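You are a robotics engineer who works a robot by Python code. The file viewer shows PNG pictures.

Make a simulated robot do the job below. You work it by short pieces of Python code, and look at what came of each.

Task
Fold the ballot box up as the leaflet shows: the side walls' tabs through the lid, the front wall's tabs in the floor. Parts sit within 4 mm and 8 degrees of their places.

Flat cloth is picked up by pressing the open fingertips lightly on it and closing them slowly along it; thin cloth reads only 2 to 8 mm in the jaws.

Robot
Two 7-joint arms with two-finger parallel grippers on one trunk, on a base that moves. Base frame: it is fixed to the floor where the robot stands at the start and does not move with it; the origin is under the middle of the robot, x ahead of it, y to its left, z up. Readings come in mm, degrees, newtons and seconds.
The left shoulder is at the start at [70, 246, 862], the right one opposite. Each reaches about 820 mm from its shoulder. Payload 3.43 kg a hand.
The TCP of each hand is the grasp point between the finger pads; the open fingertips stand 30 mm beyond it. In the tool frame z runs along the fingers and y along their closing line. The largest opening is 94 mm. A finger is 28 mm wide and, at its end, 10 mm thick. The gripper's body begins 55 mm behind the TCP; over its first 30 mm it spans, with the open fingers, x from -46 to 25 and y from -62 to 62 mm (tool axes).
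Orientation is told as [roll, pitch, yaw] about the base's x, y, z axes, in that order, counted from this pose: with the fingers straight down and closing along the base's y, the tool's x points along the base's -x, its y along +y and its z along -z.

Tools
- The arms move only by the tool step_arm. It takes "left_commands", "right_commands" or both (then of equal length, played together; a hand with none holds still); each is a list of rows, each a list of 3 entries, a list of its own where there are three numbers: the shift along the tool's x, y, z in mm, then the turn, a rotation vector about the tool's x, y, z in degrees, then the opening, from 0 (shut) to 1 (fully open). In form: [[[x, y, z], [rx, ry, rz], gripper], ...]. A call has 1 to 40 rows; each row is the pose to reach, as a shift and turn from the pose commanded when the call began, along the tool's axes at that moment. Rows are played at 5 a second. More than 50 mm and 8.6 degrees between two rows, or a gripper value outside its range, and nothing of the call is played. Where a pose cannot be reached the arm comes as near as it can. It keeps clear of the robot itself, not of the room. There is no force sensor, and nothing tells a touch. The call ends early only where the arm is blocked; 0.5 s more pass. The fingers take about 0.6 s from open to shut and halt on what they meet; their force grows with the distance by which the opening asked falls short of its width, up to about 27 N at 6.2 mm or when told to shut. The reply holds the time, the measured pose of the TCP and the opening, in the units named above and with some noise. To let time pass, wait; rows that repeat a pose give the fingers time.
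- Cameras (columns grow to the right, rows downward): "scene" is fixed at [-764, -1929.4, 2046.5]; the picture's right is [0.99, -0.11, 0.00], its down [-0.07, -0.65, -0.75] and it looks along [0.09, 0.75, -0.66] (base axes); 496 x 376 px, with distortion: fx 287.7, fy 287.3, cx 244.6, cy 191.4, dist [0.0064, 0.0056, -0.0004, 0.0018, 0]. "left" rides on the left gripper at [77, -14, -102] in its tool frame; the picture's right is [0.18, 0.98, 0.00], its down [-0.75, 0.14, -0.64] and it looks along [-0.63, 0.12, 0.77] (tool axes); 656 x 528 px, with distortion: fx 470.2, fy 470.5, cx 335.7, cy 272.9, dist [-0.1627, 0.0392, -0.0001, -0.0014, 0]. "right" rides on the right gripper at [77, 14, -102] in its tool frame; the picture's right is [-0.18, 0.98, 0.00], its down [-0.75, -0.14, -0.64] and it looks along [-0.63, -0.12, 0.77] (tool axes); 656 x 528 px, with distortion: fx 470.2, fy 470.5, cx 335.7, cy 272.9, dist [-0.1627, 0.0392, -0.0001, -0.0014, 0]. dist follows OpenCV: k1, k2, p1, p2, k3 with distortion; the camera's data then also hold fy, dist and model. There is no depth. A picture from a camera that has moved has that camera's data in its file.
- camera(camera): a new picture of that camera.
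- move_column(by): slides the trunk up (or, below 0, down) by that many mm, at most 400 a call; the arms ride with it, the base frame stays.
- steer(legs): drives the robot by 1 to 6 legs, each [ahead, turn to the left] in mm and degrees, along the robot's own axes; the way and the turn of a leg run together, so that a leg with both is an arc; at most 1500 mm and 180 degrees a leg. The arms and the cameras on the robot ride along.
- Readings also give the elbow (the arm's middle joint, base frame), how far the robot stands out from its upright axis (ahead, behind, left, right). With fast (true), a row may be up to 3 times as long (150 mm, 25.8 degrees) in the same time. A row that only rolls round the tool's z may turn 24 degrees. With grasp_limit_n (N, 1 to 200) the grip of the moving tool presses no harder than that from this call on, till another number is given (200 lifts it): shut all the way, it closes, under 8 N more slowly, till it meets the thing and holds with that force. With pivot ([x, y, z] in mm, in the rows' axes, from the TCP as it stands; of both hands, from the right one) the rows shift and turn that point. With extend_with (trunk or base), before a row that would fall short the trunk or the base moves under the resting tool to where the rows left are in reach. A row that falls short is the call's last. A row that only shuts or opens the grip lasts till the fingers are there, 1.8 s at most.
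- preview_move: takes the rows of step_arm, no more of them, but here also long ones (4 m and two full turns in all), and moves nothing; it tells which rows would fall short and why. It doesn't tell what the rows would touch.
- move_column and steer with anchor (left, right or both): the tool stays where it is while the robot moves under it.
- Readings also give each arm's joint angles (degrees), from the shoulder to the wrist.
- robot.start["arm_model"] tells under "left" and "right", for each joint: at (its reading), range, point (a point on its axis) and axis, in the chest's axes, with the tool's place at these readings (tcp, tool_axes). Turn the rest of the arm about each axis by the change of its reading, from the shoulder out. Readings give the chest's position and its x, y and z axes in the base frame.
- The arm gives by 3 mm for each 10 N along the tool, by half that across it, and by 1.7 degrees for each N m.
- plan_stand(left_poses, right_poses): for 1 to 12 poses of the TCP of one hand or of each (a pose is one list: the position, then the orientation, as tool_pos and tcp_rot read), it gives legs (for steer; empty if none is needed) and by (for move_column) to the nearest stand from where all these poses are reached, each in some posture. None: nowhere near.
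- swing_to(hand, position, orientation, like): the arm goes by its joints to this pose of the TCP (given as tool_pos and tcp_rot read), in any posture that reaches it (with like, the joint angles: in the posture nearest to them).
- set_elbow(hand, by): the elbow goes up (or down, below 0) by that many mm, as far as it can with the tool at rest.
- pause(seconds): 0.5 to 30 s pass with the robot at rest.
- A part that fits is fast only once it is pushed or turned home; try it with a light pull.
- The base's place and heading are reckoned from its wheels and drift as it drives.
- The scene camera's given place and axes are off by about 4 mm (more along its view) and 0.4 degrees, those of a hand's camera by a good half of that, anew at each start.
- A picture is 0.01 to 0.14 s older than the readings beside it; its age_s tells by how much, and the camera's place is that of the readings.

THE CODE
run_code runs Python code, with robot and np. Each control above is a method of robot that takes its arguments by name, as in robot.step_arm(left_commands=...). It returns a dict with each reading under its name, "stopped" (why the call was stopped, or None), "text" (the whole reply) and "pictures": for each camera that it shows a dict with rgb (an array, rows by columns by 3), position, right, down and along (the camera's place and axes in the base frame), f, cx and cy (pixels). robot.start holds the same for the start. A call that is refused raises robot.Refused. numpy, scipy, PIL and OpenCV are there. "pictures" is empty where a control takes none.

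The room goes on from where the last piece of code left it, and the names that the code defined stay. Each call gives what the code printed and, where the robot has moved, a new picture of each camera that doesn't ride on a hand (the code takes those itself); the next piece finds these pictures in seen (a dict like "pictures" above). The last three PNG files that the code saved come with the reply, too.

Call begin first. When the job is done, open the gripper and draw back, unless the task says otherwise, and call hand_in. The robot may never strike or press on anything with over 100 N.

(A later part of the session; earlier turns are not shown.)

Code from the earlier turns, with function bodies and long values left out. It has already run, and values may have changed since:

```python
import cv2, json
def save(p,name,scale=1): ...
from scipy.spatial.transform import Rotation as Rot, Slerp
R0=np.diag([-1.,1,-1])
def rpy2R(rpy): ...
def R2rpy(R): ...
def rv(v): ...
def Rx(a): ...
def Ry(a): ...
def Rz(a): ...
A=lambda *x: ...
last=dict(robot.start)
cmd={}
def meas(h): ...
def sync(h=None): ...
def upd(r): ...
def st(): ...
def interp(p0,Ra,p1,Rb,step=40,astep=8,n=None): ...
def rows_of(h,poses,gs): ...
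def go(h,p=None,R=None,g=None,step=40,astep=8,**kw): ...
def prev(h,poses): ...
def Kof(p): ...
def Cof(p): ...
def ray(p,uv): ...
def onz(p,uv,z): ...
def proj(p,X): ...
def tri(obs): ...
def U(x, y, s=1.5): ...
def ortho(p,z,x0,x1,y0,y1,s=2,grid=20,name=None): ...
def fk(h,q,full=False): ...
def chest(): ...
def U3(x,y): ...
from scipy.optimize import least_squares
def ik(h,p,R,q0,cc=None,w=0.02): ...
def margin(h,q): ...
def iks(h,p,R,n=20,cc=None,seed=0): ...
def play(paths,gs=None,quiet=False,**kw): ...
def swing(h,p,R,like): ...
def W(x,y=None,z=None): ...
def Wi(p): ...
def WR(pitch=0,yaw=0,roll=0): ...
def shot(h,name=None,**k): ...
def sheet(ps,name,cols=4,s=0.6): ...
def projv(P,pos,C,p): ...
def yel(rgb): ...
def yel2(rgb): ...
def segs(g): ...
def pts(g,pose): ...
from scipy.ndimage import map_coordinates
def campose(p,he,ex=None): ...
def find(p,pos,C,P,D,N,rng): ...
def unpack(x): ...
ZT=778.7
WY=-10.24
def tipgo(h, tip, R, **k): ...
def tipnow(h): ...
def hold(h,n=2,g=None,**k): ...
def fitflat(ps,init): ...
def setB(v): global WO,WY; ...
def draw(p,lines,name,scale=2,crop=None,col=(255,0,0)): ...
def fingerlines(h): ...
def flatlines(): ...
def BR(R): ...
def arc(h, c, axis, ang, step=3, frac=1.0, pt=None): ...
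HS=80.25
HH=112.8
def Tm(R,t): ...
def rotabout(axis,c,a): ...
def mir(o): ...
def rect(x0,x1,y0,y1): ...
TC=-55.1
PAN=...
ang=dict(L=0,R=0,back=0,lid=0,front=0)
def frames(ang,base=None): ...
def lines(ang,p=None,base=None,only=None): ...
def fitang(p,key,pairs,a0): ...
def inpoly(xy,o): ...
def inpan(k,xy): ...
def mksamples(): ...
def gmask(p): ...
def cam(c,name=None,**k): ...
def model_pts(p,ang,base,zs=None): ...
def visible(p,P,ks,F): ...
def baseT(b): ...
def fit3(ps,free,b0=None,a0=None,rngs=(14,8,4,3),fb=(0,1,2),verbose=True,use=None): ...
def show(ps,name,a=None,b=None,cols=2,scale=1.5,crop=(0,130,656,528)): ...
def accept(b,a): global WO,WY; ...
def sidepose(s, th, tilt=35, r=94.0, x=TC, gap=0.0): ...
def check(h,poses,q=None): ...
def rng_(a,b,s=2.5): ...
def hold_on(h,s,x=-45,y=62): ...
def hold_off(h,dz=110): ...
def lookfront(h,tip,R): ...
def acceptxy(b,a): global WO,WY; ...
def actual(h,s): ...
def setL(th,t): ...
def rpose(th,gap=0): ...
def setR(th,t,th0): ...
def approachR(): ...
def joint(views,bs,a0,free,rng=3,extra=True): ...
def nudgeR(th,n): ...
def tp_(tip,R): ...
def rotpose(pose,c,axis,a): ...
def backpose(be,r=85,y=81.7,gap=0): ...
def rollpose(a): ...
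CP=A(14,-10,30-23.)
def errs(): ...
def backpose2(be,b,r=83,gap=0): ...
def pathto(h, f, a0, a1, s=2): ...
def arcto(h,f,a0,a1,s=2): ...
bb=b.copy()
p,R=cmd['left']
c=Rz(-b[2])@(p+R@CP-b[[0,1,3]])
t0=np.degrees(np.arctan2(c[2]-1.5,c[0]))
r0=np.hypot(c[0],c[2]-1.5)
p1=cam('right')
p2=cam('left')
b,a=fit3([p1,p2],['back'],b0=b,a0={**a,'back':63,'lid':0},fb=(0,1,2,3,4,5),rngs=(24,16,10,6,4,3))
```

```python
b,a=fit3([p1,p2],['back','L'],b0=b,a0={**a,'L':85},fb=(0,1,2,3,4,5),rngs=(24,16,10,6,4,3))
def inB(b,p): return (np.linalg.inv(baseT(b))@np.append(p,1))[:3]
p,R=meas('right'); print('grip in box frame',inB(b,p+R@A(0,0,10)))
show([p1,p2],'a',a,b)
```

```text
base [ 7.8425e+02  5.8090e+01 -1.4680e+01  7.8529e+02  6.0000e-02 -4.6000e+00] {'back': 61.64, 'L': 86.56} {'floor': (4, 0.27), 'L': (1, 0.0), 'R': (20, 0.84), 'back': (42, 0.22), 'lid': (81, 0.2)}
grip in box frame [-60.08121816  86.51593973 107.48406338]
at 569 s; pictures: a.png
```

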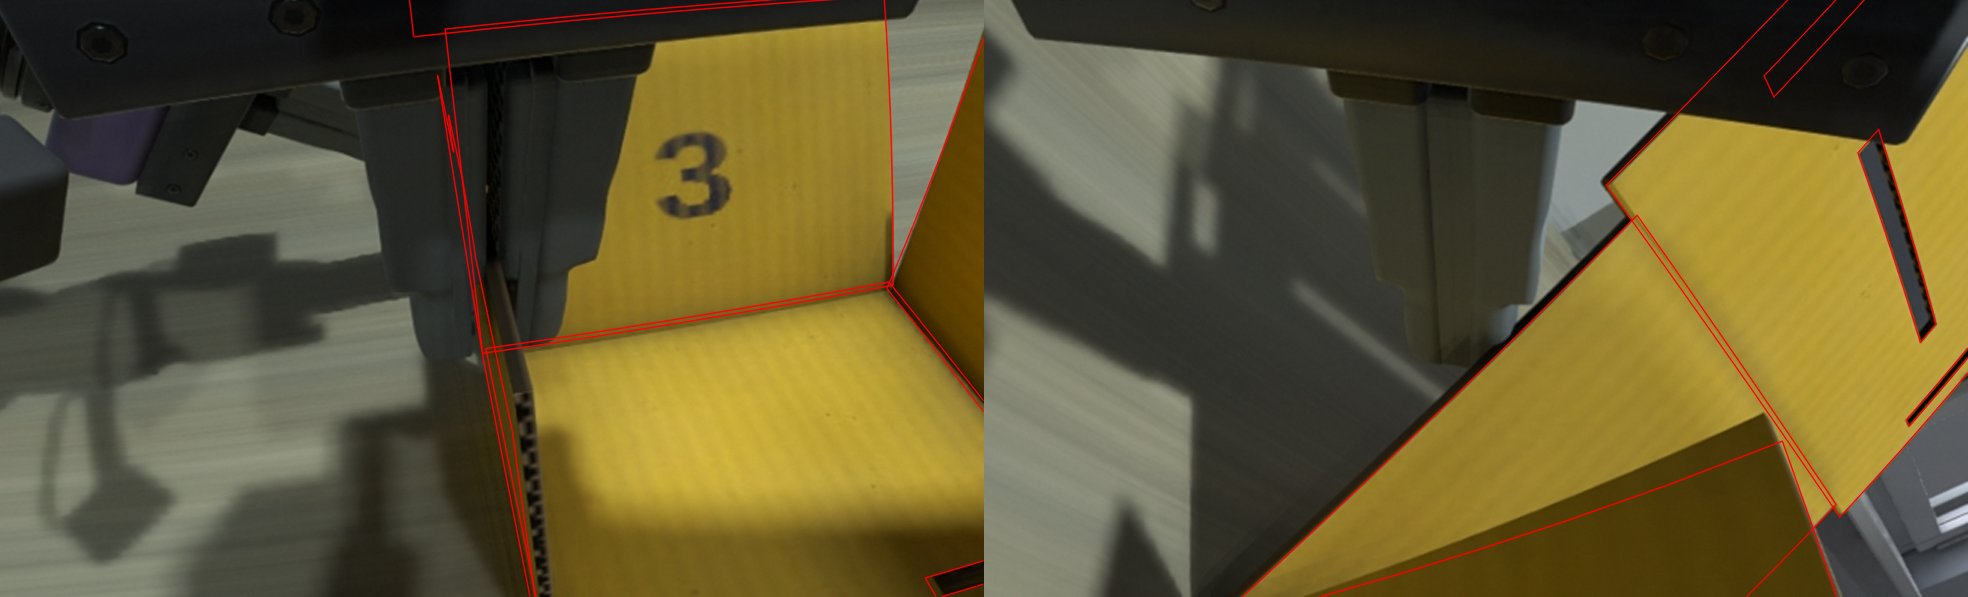

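```python
TH=2.5; Z0=1.5-TH/2; Z1=1.5+TH/2
side=[(-108.4,HS),(-108.4,191.4),(TC-17.1,191.4),(TC-17.1,196.3),(TC-11,204.3),(TC+11,204.3),(TC+17.1,196.3),(TC+17.1,191.4),(-1.8,191.4),(-1.8,HS)]
PAN['L']=[side]; PAN['R']=[[(x,-y) for x,y in side]]; SM=mksamples()
KS=np.concatenate([[k]*len(S) for k,S in SM.items()]); SA=np.vstack(list(SM.values()))
def mpts(ang,base,z):
    F=frames(ang,base); P=np.zeros((len(SA),3))
    for k in SM:
        m=KS==k; P[m]=np.column_stack([SA[m,:2],z[m]])@F[k][:3,:3].T+F[k][:3,3]
    return P
def observe(p,ang,base,ex,rng,use=None):
    pos=p['position']+ex[:3]; C=rv(ex[3:])@Cof(p); F=frames(ang,base)
    zn=np.zeros(len(SA)); D=np.zeros((len(SA),3)); N=D.copy()
    for k in SM:
        m=KS==k; zn[m]=Z0 if (np.linalg.inv(F[k])@np.append(pos,1))[2]<1.5 else Z1
        D[m]=SA[m,2:4]@F[k][:3,:2].T; N[m]=SA[m,4:6]@F[k][:3,:2].T
    P=mpts(ang,base,zn); edgevis=((pos-P)*N).sum(1)>0
    zs=np.where(edgevis,3-zn,zn); Ps=mpts(ang,base,zs)
    vis=visible({'position':pos},P,KS,F)
    if use: vis&=np.isin(KS,use)
    Yim=cv2.GaussianBlur(yel2(p['rgb']),(0,0),0.6); gm=p.setdefault('gm',gmask(p)); ss=np.arange(-rng,rng+.01,0.25)
    outs=[]
    for PP,sg in ((P,-1),(Ps,1)):
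        uv=projv(PP,pos,C,p); t=projv(PP+D,pos,C,p)-uv; t/=np.linalg.norm(t,axis=1)[:,None]+1e-9
        n=np.stack([-t[:,1],t[:,0]],1); o=projv(PP+N,pos,C,p)-uv; n*=np.sign((n*o).sum(1))[:,None]
        Q=uv[:,None]+n[:,None]*ss[None,:,None]; Y=map_coordinates(Yim,[Q[...,1],Q[...,0]],order=1); Mk=map_coordinates(gm,[Q[...,1],Q[...,0]],order=0,cval=1)
        g=sg*(Y[:,4:]-Y[:,:-4]); g[(Mk[:,4:]+Mk[:,:-4])>0]=0; k=g.argmax(1); gx=g.max(1)
        ok=vis&(Mk[:,len(ss)//2-6:len(ss)//2+7].max(1)==0)&(gx>(5 if sg<0 else 9))&(k>1)&(k<g.shape[1]-2); off=np.zeros(len(k))
        for i in np.where(ok)[0]:
            a_=max(0,k[i]-5); b_=k[i]+6; w_=np.clip(g[i,a_:b_]-0.5*gx[i],0,None); off[i]=(w_*ss[2:-2][a_:b_]).sum()/w_.sum()
        outs.append((ok,uv+n*off[:,None],n,gx))
    # positive edges only where another panel lies behind
    beh=np.zeros(len(P),bool); Po=Ps+N*1.5
    for k in PAN:
        Mi=np.linalg.inv(F[k]); c=(Mi@np.append(pos,1))[:3]; Q=Po@Mi[:3,:3].T+Mi[:3,3]; t=(1.5-c[2])/(Q[:,2]-c[2]+1e-9); X=c+(Q-c)*t[:,None]
        beh|=(t>1.01)&inpan(k,X[:,:2])&(KS!=k)
    usep=outs[1][0]&beh&(~outs[0][0]|(outs[1][3]>1.5*outs[0][3]))
    ok=usep|outs[0][0]
    return ok,np.where(usep[:,None],outs[1][1],outs[0][1]),np.where(usep[:,None],outs[1][2],outs[0][2]),np.where(usep,zs,zn)
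def fit4(ps,free,b0,a0,rngs=(16,10,6,4,3),fb=(0,1,2,3,4,5),use=None,man=None,verbose=True):
    a=dict(a0); b=A(b0).copy(); fb=list(fb); nb=len(fb); nf=len(free); ne=len(ps) if len(ps)>1 else 0
    x=np.concatenate([b[fb],[a[k] for k in free],np.zeros(6*ne)]); x0=x.copy()
    wt=np.concatenate([np.full(nb+nf,0.03),np.tile([1,1,1,5,5,5],ne)])
    def un(x):
        bb=b.copy(); bb[fb]=x[:nb]; aa=dict(a); aa.update(zip(free,map(float,x[nb:nb+nf]))); return bb,aa,(x[nb+nf:].reshape(-1,6) if ne else np.zeros((1,6)))
    for rng in rngs:
        bb,aa,ex=un(x); obs=[observe(p,aa,baseT(bb),ex[i],rng,use) for i,p in enumerate(ps)]
        def res(x):
            bb,aa,ex=un(x); r=[((projv(mpts(aa,baseT(bb),z)[ok],p['position']+ex[i,:3],rv(ex[i,3:])@Cof(p),p)-q[ok])*n[ok]).sum(1) for i,(p,(ok,q,n,z)) in enumerate(zip(ps,obs))]
            return np.concatenate(r+[(x-x0)*wt])
        s=least_squares(res,x,loss='cauchy',f_scale=max(0.5,rng/5),max_nfev=25); x=s.x
    bb,aa,ex=un(x)
    for i,p in enumerate(ps): p['ex']=ex[i]
    if verbose:
        kk=np.concatenate([KS[o[0]] for o in obs]); f=s.fun[:len(kk)]
        print('base',[round(float(v),2) for v in bb],{k:round(aa[k],2) for k in free},{k:(int((kk==k).sum()),round(float(np.median(np.abs(f[kk==k]))),2)) for k in PAN if (kk==k).any()})
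    return bb,aa
def withex(p):
    q=dict(p); ex=p.get('ex',np.zeros(6)); q['position']=p['position']+ex[:3]; q['right'],q['down'],q['along']=(rv(ex[3:])@Cof(p)).T; return q
def show(ps,name,a=None,b=None,cols=2,scale=1.5,crop=(0,130,656,528)):
    ps=[withex(p) for p in ps]
    sheet([draw(p,lines(a or ang,p,None if b is None else baseT(b)),None,scale,crop) for p in ps],name,min(cols,len(ps)),1)
b0=b.copy(); b0[5]=-2.5; 
b,a=fit4([p1,p2],['back','L'],b0,{**a,'back':64},rngs=(24,16,10,6,4,3)); print(np.round(p1['ex'],2),np.round(p2['ex'],2))
p,R=meas('right'); print('grip in box frame',inB(b,p+R@A(0,0,10)))
show([p1,p2],'a',a,b)
```

```text
base [784.87, 60.54, -14.44, 780.6, 1.31, -2.2] {'back': 63.89, 'L': 85.83} {'floor': (8, 0.15), 'L': (19, 0.08), 'R': (25, 0.08), 'back': (45, 0.19), 'lid': (81, 0.2)}
[-0.14  5.11  0.13 -0.   -0.35 -0.06] [ 0.14 -0.07 -0.13  1.39  0.03  0.14]
grip in box frame [-64.05009079  86.58726854 107.69952261]
at 569 s; pictures: a.png
```

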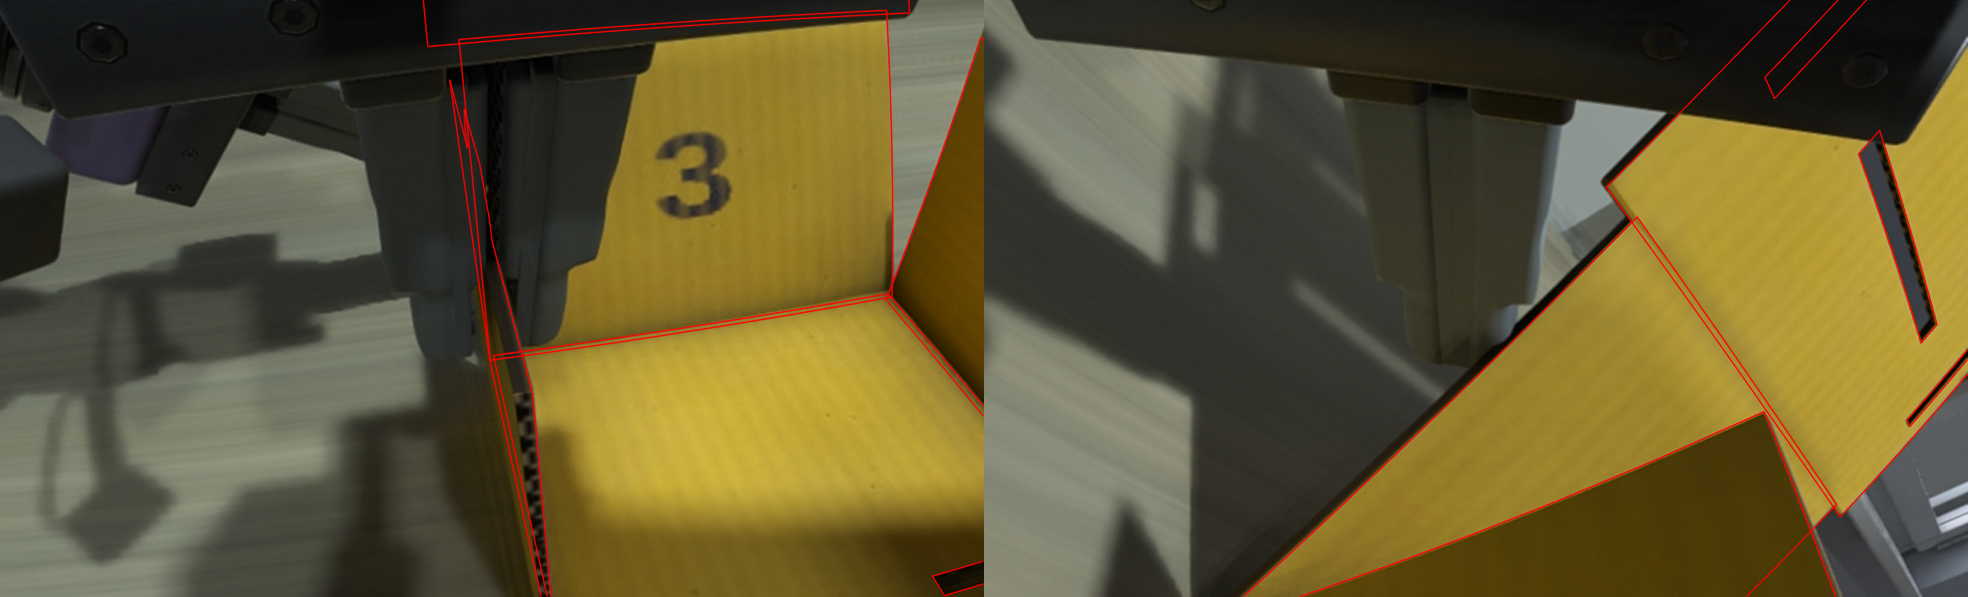

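```python
def fit4(ps,free,b0,a0,rngs=(16,10,6,4,3),fb=(0,1,2,3,4,5),use=None,verbose=True,pw=None):
    a=dict(a0); b=A(b0).copy(); fb=list(fb); nb=len(fb); nf=len(free); ne=len(ps) if len(ps)>1 else 0
    x=np.concatenate([b[fb],[a[k] for k in free],np.zeros(6*ne)]); x0=x.copy()
    wt=np.concatenate([np.full(nb+nf,0.03),np.tile([1,1,1,5,5,5],ne)])
    if pw:
        for i,v in pw.items(): wt[fb.index(i) if isinstance(i,int) else nb+free.index(i)]=v
    def un(x):
        bb=b.copy(); bb[fb]=x[:nb]; aa=dict(a); aa.update(zip(free,map(float,x[nb:nb+nf]))); return bb,aa,(x[nb+nf:].reshape(-1,6) if ne else np.zeros((1,6)))
    for rng in rngs:
        bb,aa,ex=un(x); obs=[observe(p,aa,baseT(bb),ex[i],rng,use) for i,p in enumerate(ps)]; c=max(0.5,rng/5)
        def raw(x):
            bb,aa,ex=un(x); return np.concatenate([((projv(mpts(aa,baseT(bb),z)[ok],p['position']+ex[i,:3],rv(ex[i,3:])@Cof(p),p)-q[ok])*n[ok]).sum(1) for i,(p,(ok,q,n,z)) in enumerate(zip(ps,obs))])
        def res(x):
            r=raw(x); return np.concatenate([np.sign(r)*c*np.sqrt(np.log1p((r/c)**2)),(x-x0)*wt])
        s=least_squares(res,x,max_nfev=25); x=s.x
    bb,aa,ex=un(x)
    for i,p in enumerate(ps): p['ex']=ex[i]
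    if verbose:
        kk=np.concatenate([KS[o[0]] for o in obs]); f=raw(x)
        print('base',[round(float(v),2) for v in bb],{k:round(aa[k],2) for k in free},{k:(int((kk==k).sum()),round(float(np.median(np.abs(f[kk==k]))),2)) for k in PAN if (kk==k).any()})
    return bb,aa
p,R=cmd['right']
go('right',p+Rz(-14)@A(0,-6.5,0),Rz(-2)@R,step=1.5); errs()
bb=b.copy(); bb[3]=ZT+4
p,R=cmd['left']; c=Rz(-b[2])@(p+R@CP-bb[[0,1,3]]); t0=np.degrees(np.arctan2(c[2]-1.5,c[0])); r0=np.hypot(c[0],c[2]-1.5); print(c,t0,r0)
play({'left':arcto('left',lambda t:backpose2(t,bb,r0),t0,t0+14,1.5)}); hold('left',5); errs()
p1=cam('right'); p2=cam('left'); b0=b.copy(); b0[4]=0
b,a=fit4([p1,p2],['back','L'],b0,{**a,'back':78,'L':89},rngs=(24,16,10,6,4,3)); print(np.round(p1['ex'],2),np.round(p2['ex'],2))
show([p1,p2],'a',a,b)
```

```text
right at [735.2 153.  895.8] [  0.3 -18.3 -14. ] err [ 0.1 -1.4  2.4] [ 0.2 -0.4 -0.2] w 6.4
left err [-0.1  0.1 -0.4] [0.3  0.43 0.01] 0.0
right err [ 0.3 -1.3  2.4] [ 0.27 -0.31 -0.19] 6.4
[29.5102711  85.93348102 81.22900497] 69.68886473380292 85.01511826829771
left at [831.9 149.5 871.1] [-55.1 -27.6 -12.9] err [-0.1  0.1 -0.7] [0.3 0.2 0.1] w 0.0
left err [-0.3  0.2 -1. ] [0.21 0.26 0.12] 0.0
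right err [ 0.4 -1.4  2.1] [ 0.19 -0.01 -0.02] 6.4
base [783.87, 57.51, -14.91, 784.78, 0.42, -2.89] {'back': 77.69, 'L': 77.65} {'floor': (11, 0.15), 'L': (19, 0.59), 'R': (26, 0.39), 'back': (32, 0.32), 'lid': (69, 0.21)}
[-0.09 -0.44 -0.23 -0.   -0.03 -0.12] [ 0.09  0.44  0.23 -0.03  0.05  0.08]
at 575 s; pictures: scene, a.png
```

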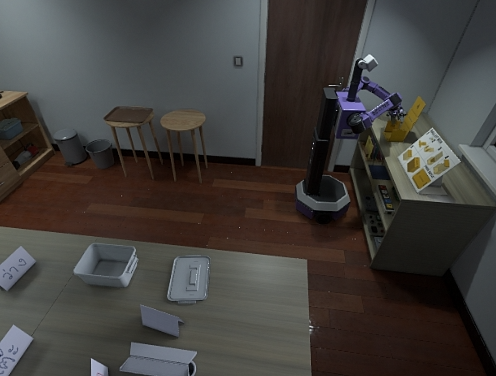

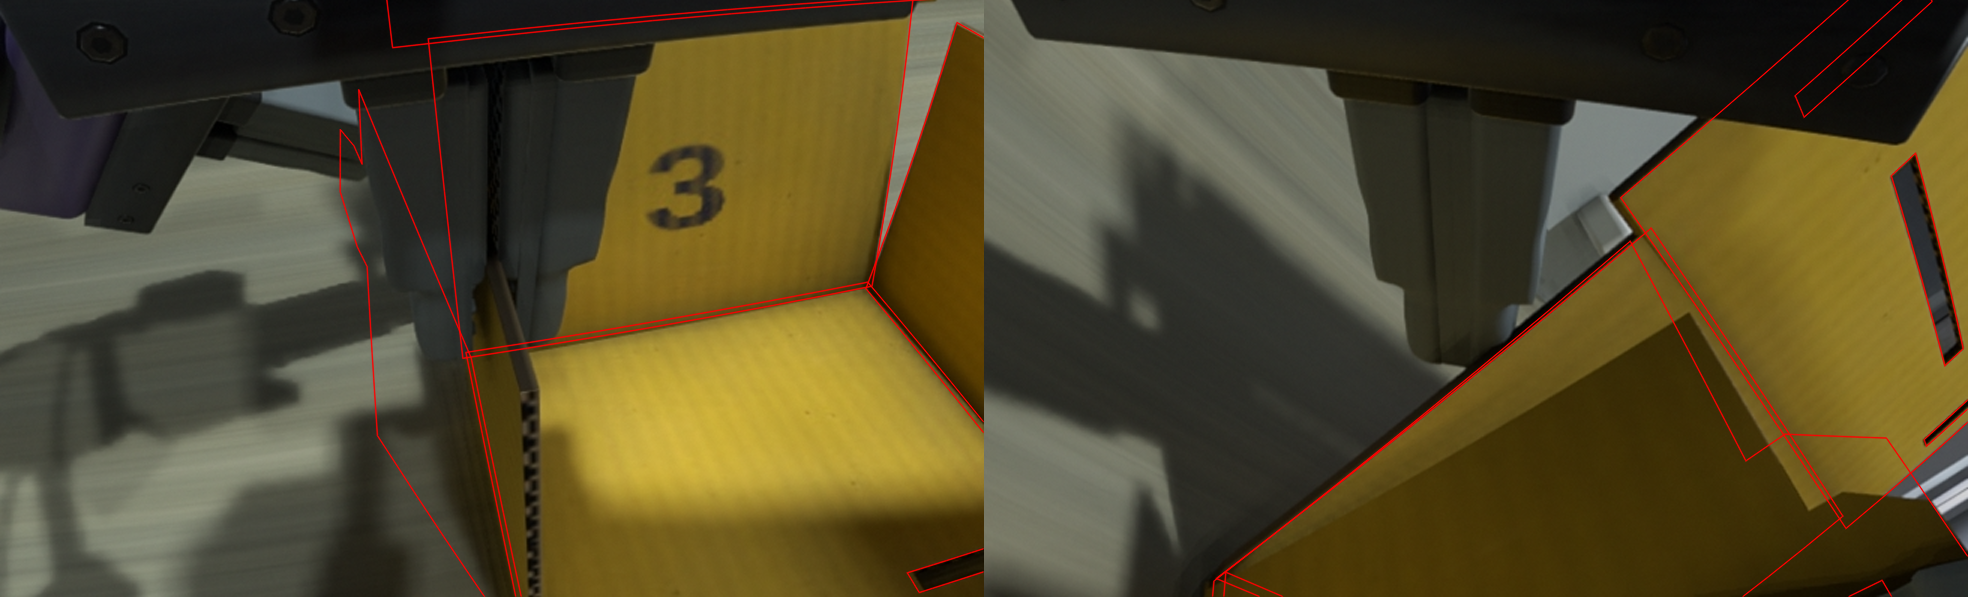

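```python
b,a=fit4([p1,p2],['back','L'],b,{**a,'L':89.5},rngs=(8,6,4,3))
p,R=meas('right'); print('grip in box frame',inB(b,p+R@A(0,0,10)))
bb=b.copy(); bb[3]=ZT+5
p,R=cmd['left']; c=Rz(-b[2])@(p+R@CP-bb[[0,1,3]]); t0=np.degrees(np.arctan2(c[2]-1.5,c[0])); r0=np.hypot(c[0],c[2]-1.5); print(c,t0,r0)
play({'left':arcto('left',lambda t:backpose2(t,bb,r0),t0,t0+9,1)}); hold('left',5); errs()
p1=cam('right'); p2=cam('left')
b,a=fit4([p1,p2],['back'],b,{**a,'back':a['back']+9},rngs=(10,6,4,3))
show([p1,p2],'a',a,b); sheet([p1,p2],'b',2,1.5)
```

```text
base [783.62, 57.6, -14.53, 784.28, 0.1, -3.04] {'back': 77.71, 'L': 85.35} {'floor': (12, 0.13), 'L': (4, 0.3), 'R': (26, 0.25), 'back': (40, 0.22), 'lid': (72, 0.12)}
grip in box frame [-62.20751125  80.35769762 105.01599513]
[ 9.75315827 89.11006391 85.28452203] 83.36021737687136 84.35028291979758
left at [820.1 152.4 873.8] [-55.9 -31.3 -12.7] err [ 1.1 -0.3  0.5] [-0.3  0.3 -0.1] w 0.0
left err [ 1.1 -0.1  0.5] [-0.21  0.09 -0.08] 0.0
right err [ 0.3 -1.4  1.9] [0.19 0.09 0.08] 6.4
base [783.14, 57.59, -14.1, 783.59, 0.04, -2.86] {'back': 86.15} {'floor': (11, 0.14), 'L': (17, 0.92), 'R': (18, 0.29), 'back': (25, 0.58), 'lid': (45, 0.1)}
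at 578 s; pictures: scene, a.png, b.png
```

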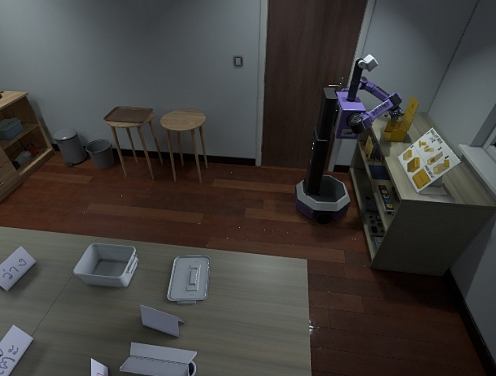

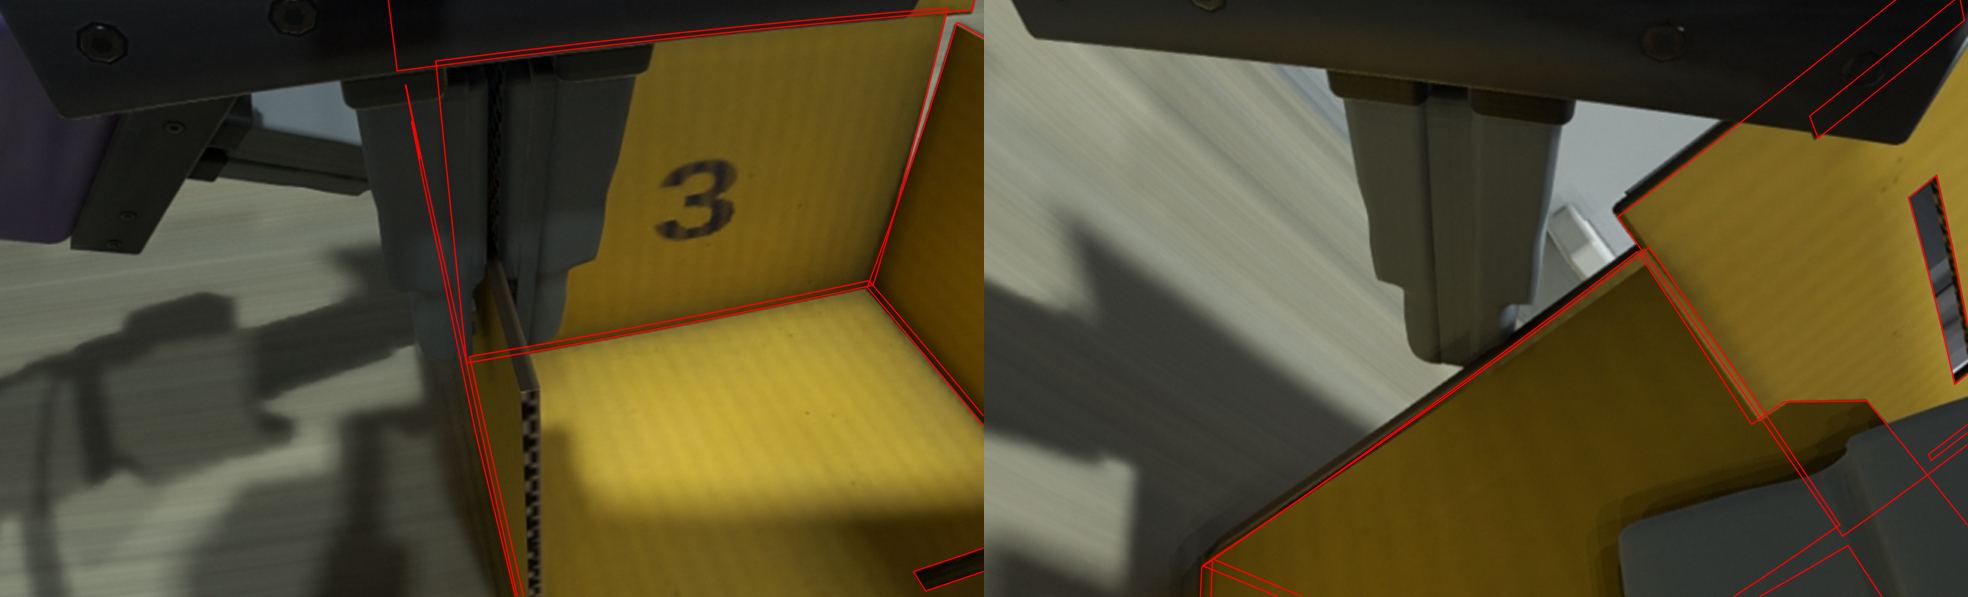

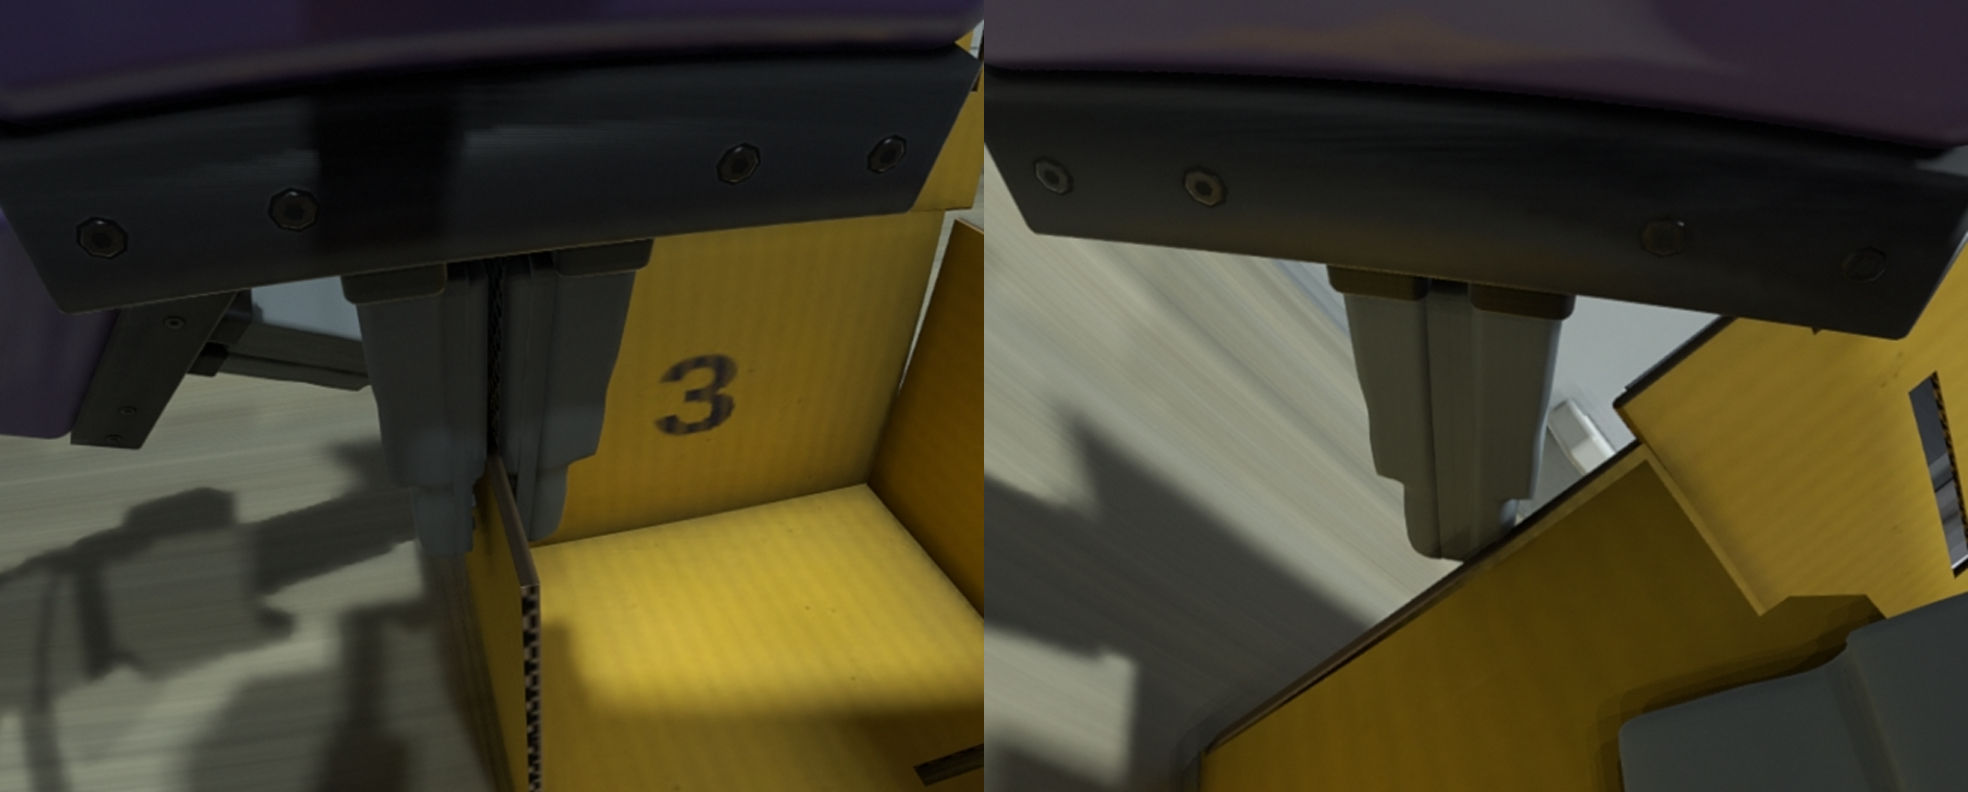

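```python
Bm=baseT(b); cfe=(Bm@A(-122,0,0,1))[:3]; ax=Rz(b[2])@A(0,1,0); pR,RR=cmd['right']; pL,RL=cmd['left']
n=8; pathR=[]; pathL=[]
for i in range(1,n+1):
    M=rv(ax*2.6*i/n); pathR.append((cfe+M@(pR-cfe)+A(0,0,0.5*i/n),M@RR)); pathL.append((pL+A(0,0,-4.5*i/n),RL))
play({'left':pathL,'right':pathR}); hold('left',3); errs()
p1=cam('right'); p2=cam('left'); b0=b.copy(); b0[3]-=4.5; b0[5]+=2.5
b,a=fit4([p1,p2],['back'],b0,{**a,'back':89,'L':89},rngs=(10,6,4,3))
show([p1,p2],'a',a,b); sheet([p1,p2],'b',2,1.5)
```

```text
left at [820.1 152.9 870.1] [-55.9 -31.5 -12.5] err [1.1 0.2 1.3] [-0.4  0.1  0.1] w 0.0
right at [740.2 152.5 896.2] [  0.3 -16.2 -14. ] err [ 0.  -0.6  4.8] [ 0.1 -0.8 -0.2] w 6.4
left err [1.  0.4 1.2] [-0.38 -0.01  0.12] 0.0
right err [-0.2 -0.6  4.5] [ 0.34 -0.71 -0.17] 6.4
base [782.94, 55.67, -14.39, 780.43, -0.11, -0.27] {'back': 89.79} {'floor': (9, 0.07), 'L': (23, 0.17), 'R': (2, 0.08), 'back': (9, 1.0), 'lid': (39, 0.12)}
at 581 s; pictures: scene, a.png, b.png
```

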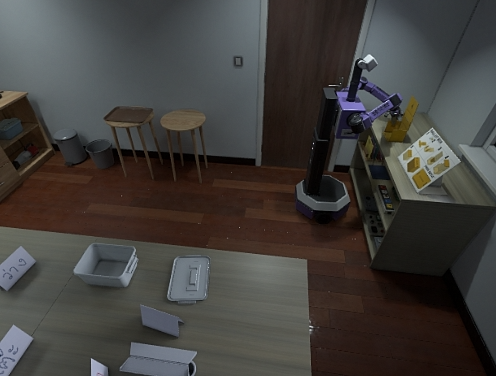

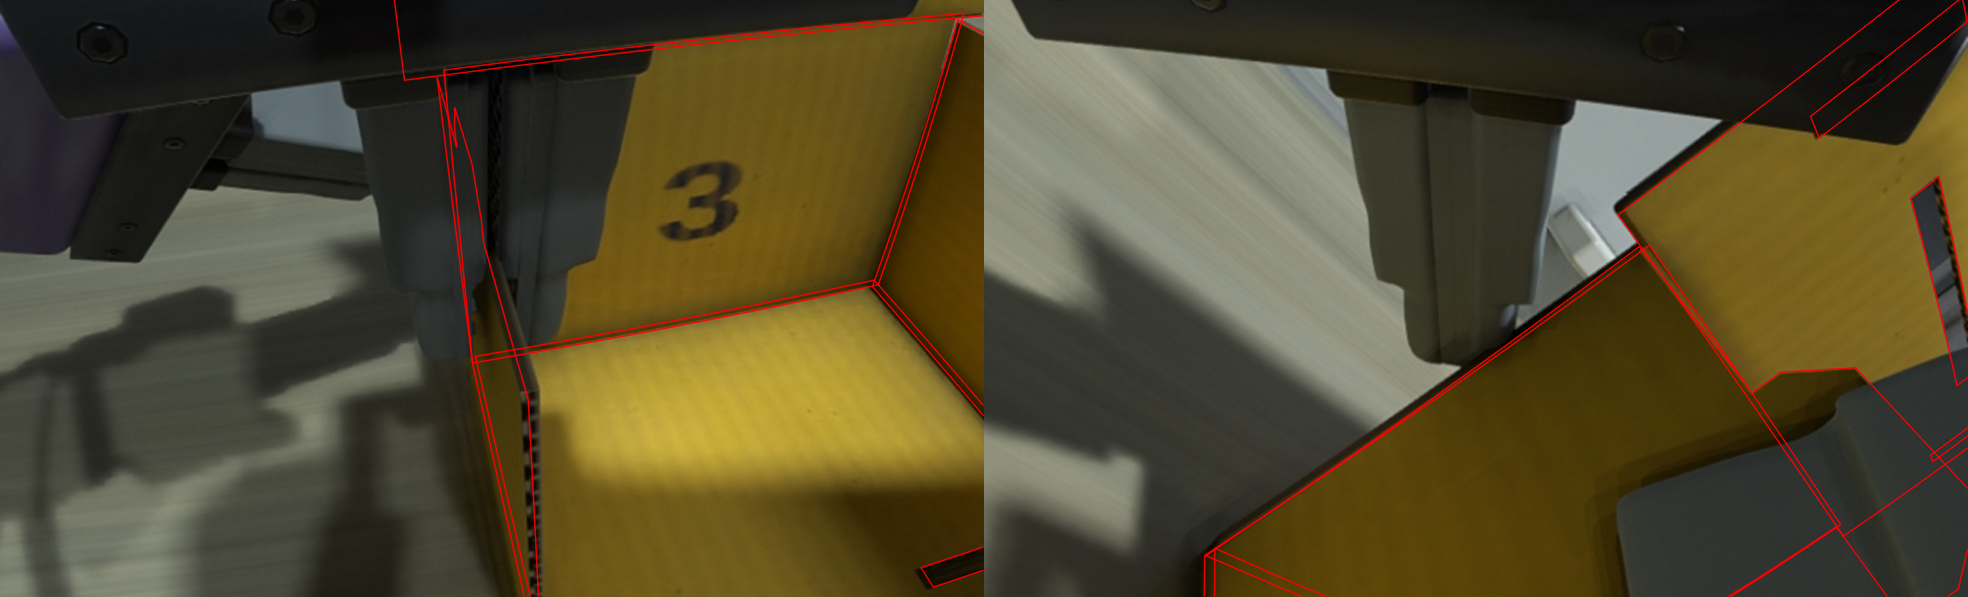

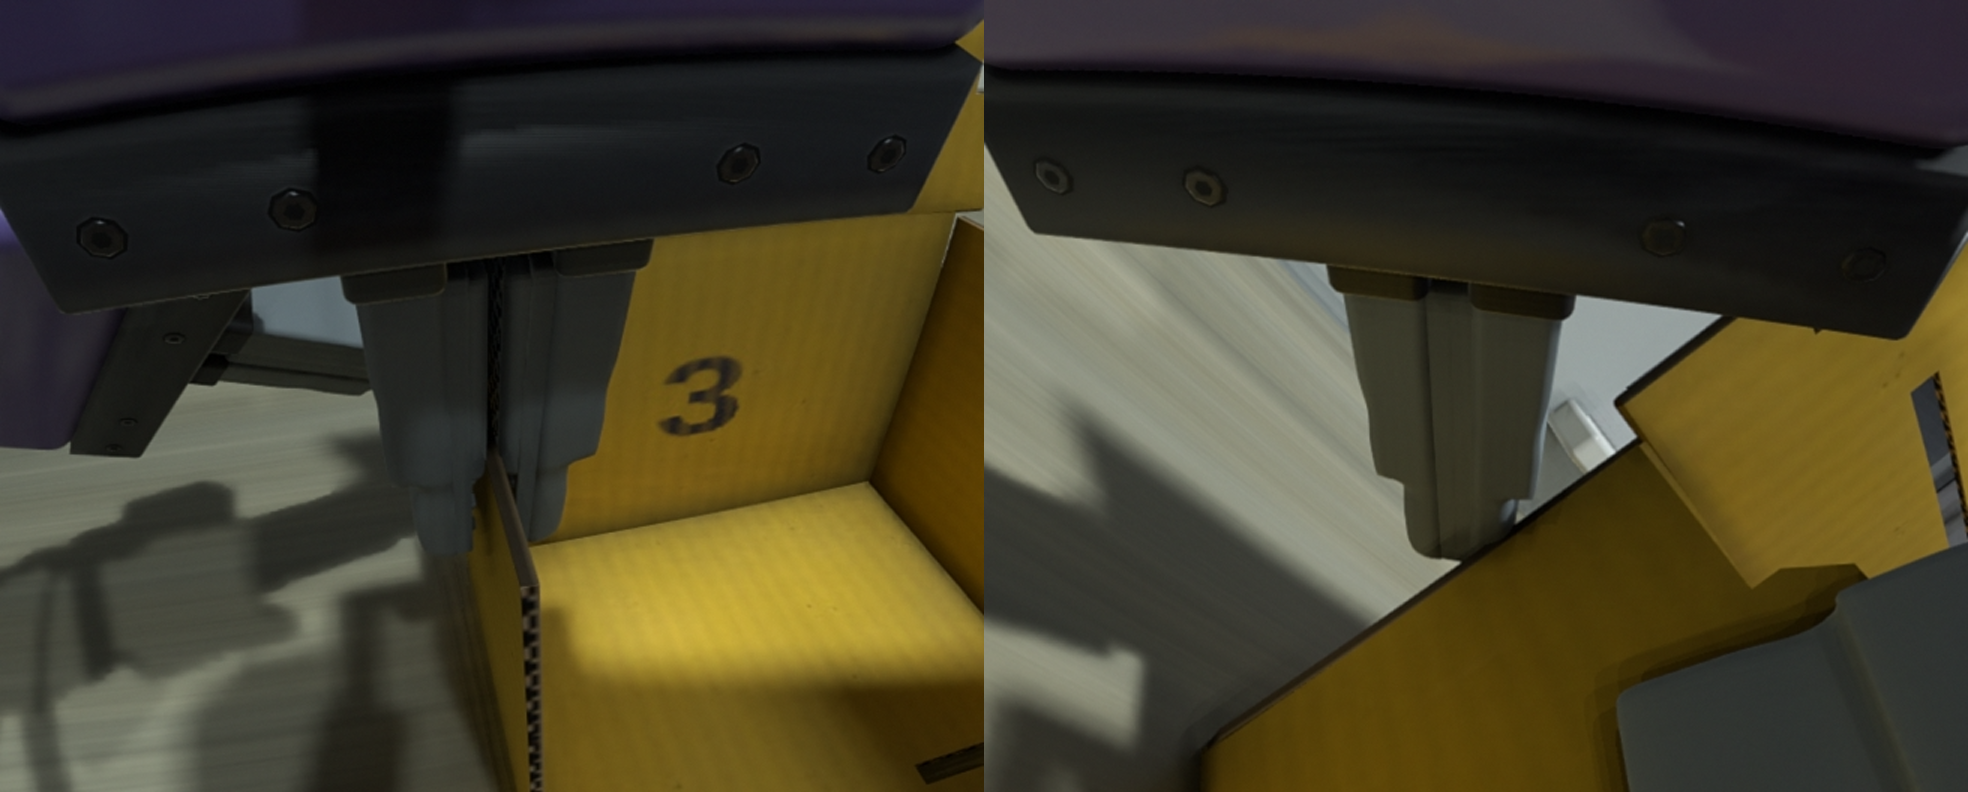

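```python
go('right',cmd['right'][0]+A(0,0,1.5),quiet=True)
upd(robot.pause(seconds=15))
bb=b.copy(); bb[3]=ZT+1
p,R=cmd['left']; c=Rz(-b[2])@(p+R@CP-bb[[0,1,3]]); t0=np.degrees(np.arctan2(c[2]-1.5,c[0])); r0=np.hypot(c[0],c[2]-1.5); print(c,t0,r0)
play({'left':arcto('left',lambda t:backpose2(t,bb,r0),t0,t0-36,2)}); errs()
go('left',cmd['left'][0]+Rz(-14)@A(0,60,10),step=15,quiet=True); hold('left',4,g=1.0)
p1=cam('right'); p2=cam('left')
b,a=fit4([p1,p2],['back','lid'],b,{**a,'back':65},rngs=(24,16,10,6,4,3))
show([p1,p2],'a',a,b); errs()
```

```text
right at [739.9 152.5 895.9] [  0.4 -16.1 -14. ] err [-0.3 -0.6  3. ] [ 0.2 -0.8 -0.2] w 6.4
[-3.082921   91.16132177 85.46689616] 92.10272215983989 84.02347322412821
left at [866.7 140.9 849.4] [-55.1 -13.1 -13.2] err [-0.9  0.6  0.1] [-0.2 -0.1 -0.2] w 0.0
left err [-1.   0.5  0.1] [-0.15 -0.09 -0.19] 0.0
right err [ 0.9 -0.3  1.6] [ 0.25 -0.51 -0.3 ] 6.4
base [786.58, 55.0, -14.75, 779.67, 0.21, -1.36] {'back': 61.34, 'lid': 0.15} {'floor': (11, 0.15), 'R': (26, 0.23), 'back': (40, 0.16), 'lid': (68, 0.11)}
left err [-1.  -0.3 -0.5] [-0.15 -0.09 -0.19] 93.7
right err [ 1.2 -0.4  1.5] [ 0.24 -0.71 -0.3 ] 6.4
at 603 s; pictures: scene, a.png
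```

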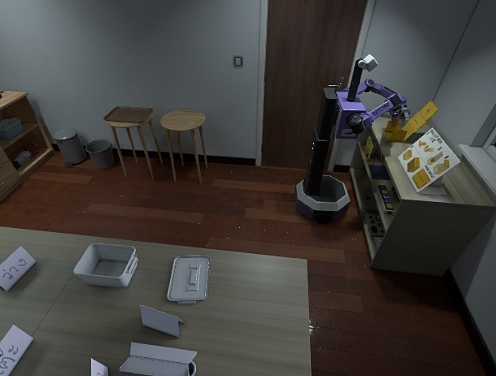

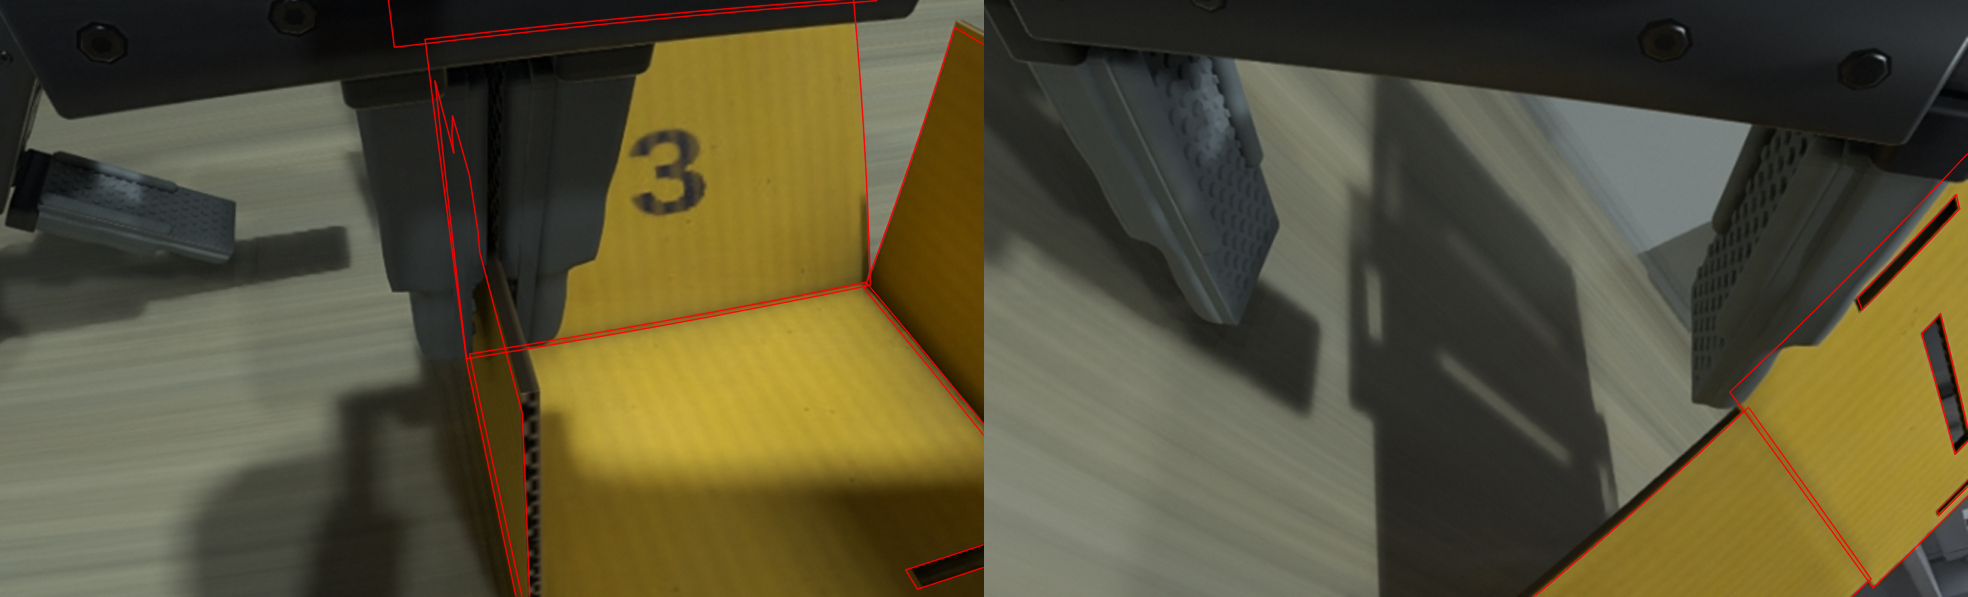

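```python
WO=A(b[0],b[1],ZT); WY=float(b[2]); ang.update(back=62.7,lid=0,L=89.95)
RG=np.array([[1.,0,0],[0,0,-1],[0,1,0]])
def lidgrip(a,r,ytip,base=None,yaw=0):
    F=frames(a,base)['lid']; R=F[:3,:3]@Rz(yaw)@RG
    return (F@A(HH+r,ytip,1.5,1))[:3]-R@A(0,0,31),R
poses=[lidgrip(ang,72,125),lidgrip(ang,72,40),lidgrip({**ang,'back':90},72,40),lidgrip({**ang,'back':90},92,84),lidgrip({**ang,'back':90,'lid':45},92,84),lidgrip({**ang,'back':90,'lid':90},92,84)]
check('left',poses); st()
print(prev('left',poses))
c,C=chest()
for dz in (0,100,150):
  print('dz',dz)
  q=A(last['right_joint angles'])
  for tip,R in [((14,0,312),WR(0,0,15)),((-50,0,292),WR(0,0,15)),((-88,0,228),WR(0,0,15))]:
    p,R=tp_(tip,R); q,e=ik('right',p,R,q,(c+A(0,0,dz),C)); print(np.round(q),round(e,1),round(margin('right',q).min()))
  q=A(last['left_joint angles'])
  for p,R in poses[1:]:
    q,e=ik('left',p,R,q,(c+A(0,0,dz),C)); print('  L',np.round(q),round(e,1),round(margin('left',q).min()))
```

```text
[ 85. 156. 166.] [  83.   26.   72.   22.   58. -123.  147.] err 0.2 mar 20 elb [ 627.  370. 1011.]
[ 85.  71. 166.] [ 89.  29.  67.  43.  50. -99. 131.] err 0.0 mar 41 elb [ 627.  384. 1034.]
[ -0.  71. 186.] [ 95.  51.  68.  80.  36. -79.  94.] err 0.0 mar 64 elb [ 584.  485. 1058.]
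[  0. 115. 206.] [ 97.  54.  69.  77.  38. -87. 100.] err 0.0 mar 67 elb [ 573.  498. 1064.]
[-65. 115. 179.] [ 91.  67.  74.  94.  29. -79.  51.] err 0.0 mar 50 elb [ 530.  544. 1046.]
[-92. 115. 114.] [ 79.  68.  78.  96.  26. -79.  -2.] err 0.0 mar 48 elb [ 520.  550. 1020.]
left [881.1 198.4 858.8] [-55.1 -13.1 -13.2] w 93.7 J [103.2, 43.8, 50.1, 65.1, 15.6, -72.4, -5.2] elb [597.2, 457.6, 1085.9]
right [741.3 152.5 894.4] [  0.3 -16.1 -14.1] w 6.4 J [121.8, -18.1, 58.6, 68.8, -38.9, -75.9, 99.9] elb [502.1, -96.1, 1181.3]
t 603.0 base [227.9, 93.7, -10.9] chest [227.8, 92.6, 1051.0] stopped None
left hand would fall short: row 1 (row 1: the arm is stretched; short by 43.0 mm and 61.0 degrees; another posture of the arm reaches the last pose; with extend_with the robot looks for a place from which the rows are in reach)
dz 0
[ 122.   -7.   76.   35.   -8. -117.   87.] 0.0 16
[ 127.    6.   76.   66.  -14. -102.   93.] 0.0 29
[126.  12.  75.  84. -24. -88.  95.] 0.0 35
  L [  90.   28.   62.   43.   54. -100.  129.] 0.1 41
  L [ 99.  49.  63.  80.  41. -80.  92.] 0.0 64
  L [101.  53.  63.  77.  42. -88.  98.] 0.0 67
  L [ 96.  66.  67.  94.  31. -80.  49.] 0.0 50
  L [ 84.  68.  71.  96.  28. -79.  -3.] 0.0 48
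dz 100
[118.   2.  70.  56. -19. -95.  82.] 0.0 25
[123.   9.  70.  78. -25. -84.  88.] 0.0 32
[121.  12.  67.  91. -34. -72.  91.] 0.0 35
  L [  73.   14.   74.   14.   53. -116.  135.] 0.9 12
  L [ 79.  46.  75.  71.  34. -83.  88.] 0.0 69
  L [ 81.  50.  75.  69.  35. -90.  93.] 0.0 67
  L [ 73.  61.  81.  86.  27. -82.  43.] 0.0 58
  L [ 60.  60.  87.  83.  23. -83.  -8.] 0.0 60
dz 150
[115.   3.  68.  61. -24. -87.  80.] 0.0 26
[119.  10.  67.  82. -30. -77.  86.] 0.0 33
[117.  11.  63.  93. -40. -65.  90.] 0.0 34
  L [  69.   12.   61.   11.   64. -113.  128.] 13.0 9
  L [ 82.  39.  58.  64.  49. -89.  79.] 0.0 62
  L [ 84.  43.  58.  62.  50. -95.  85.] 0.0 60
  L [ 80.  55.  63.  79.  39. -86.  32.] 0.0 65
  L [ 67.  53.  69.  75.  36. -88. -18.] 0.0 69
at 603 s; pictures: scene
```

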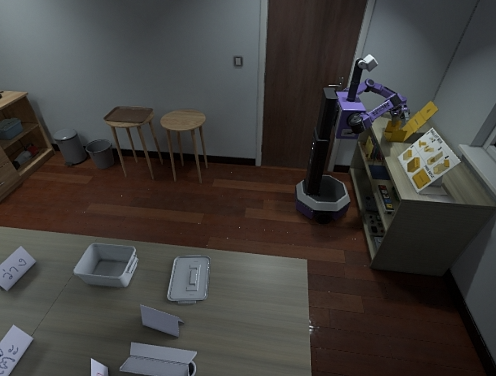

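```python
YW=15
pA=lidgrip(ang,62,125,yaw=YW)
p0,Ra=cmd['left']
mid=(W(35,165,150),pA[1])
path=interp(p0,Ra,*mid,30,7)+interp(*mid,*pA,20)
print(len(path),prev('left',path))
check('left',path[::4]+[pA,lidgrip(ang,80,42,yaw=YW),lidgrip({**ang,'back':90},80,42,yaw=YW)])
```

```text
23 every row is in reach
[ 55. 163.  84.] [102.  42.  50.  62.  19. -78.   2.] err 0.0 mar 60 elb [ 601.  452. 1082.]
[ 51. 164.  98.] [  96.   36.   53.   48.   34. -100.   34.] err 0.0 mar 46 elb [ 615.  425. 1061.]
[ 46. 164. 112.] [  89.   32.   58.   36.   49. -118.   67.] err 0.0 mar 34 elb [ 621.  404. 1032.]
[ 42. 164. 126.] [  85.   33.   62.   36.   60. -124.   95.] err 0.0 mar 34 elb [ 619.  408. 1017.]
[ 38. 165. 140.] [  86.   40.   61.   47.   65. -114.  112.] err 0.0 mar 45 elb [ 608.  438. 1021.]
[ 49. 162. 150.] [  87.   42.   60.   54.   69. -105.  123.] err 0.0 mar 49 elb [ 603.  450. 1026.]
[ 76. 155. 150.] [  83.   34.   63.   40.   71. -110.  129.] err 0.0 mar 38 elb [ 616.  413. 1009.]
[ 85.  72. 166.] [ 89.  31.  60.  51.  69. -95. 118.] err 0.0 mar 49 elb [ 623.  398. 1030.]
[  0.  72. 186.] [ 94.  46.  60.  77.  61. -91.  86.] err 0.0 mar 67 elb [ 594.  468. 1053.]
at 603 s; pictures: scene
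```

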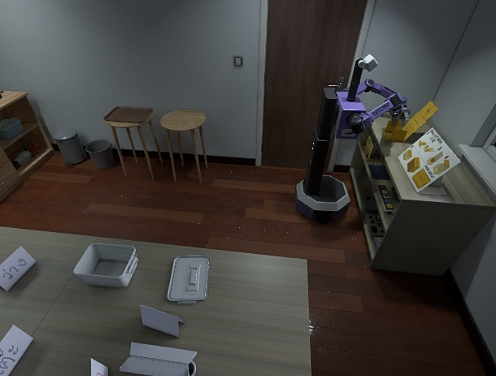

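```python
hold('left',3,g=0.45)
play({'left':path}); hold('left',2)
p2=cam('left'); p1=cam('right')
bl,al=fit4([p2],['back'],A(WO[0],WO[1],WY,ZT,0,0),ang,fb=(0,1),rngs=(10,6,4,3))
sheet([draw(p2,lines(ang,p2)+fingerlines('left'),None,1.5),cv2.resize(p1['rgb'][::-1,::-1],None,fx=1.5,fy=1.5)],'a',2,1); errs()
```

```text
left at [899.  185.7 927.7] [ 116.5   59.  -164.6] err [-1.   0.3 -0.7] [ 0.   0.1 -0. ] w 42.2
base [779.96, 40.87, -14.75, 778.7, 0.0, 0.0] {'back': 62.7} {'R': (22, 0.29)}
left err [-0.5  0.7 -1.7] [0.08 0.2  0.24] 42.2
right err [ 1.5 -0.3  1.5] [ 0.38 -0.59 -0.28] 6.4
at 611 s; pictures: scene, a.png
```

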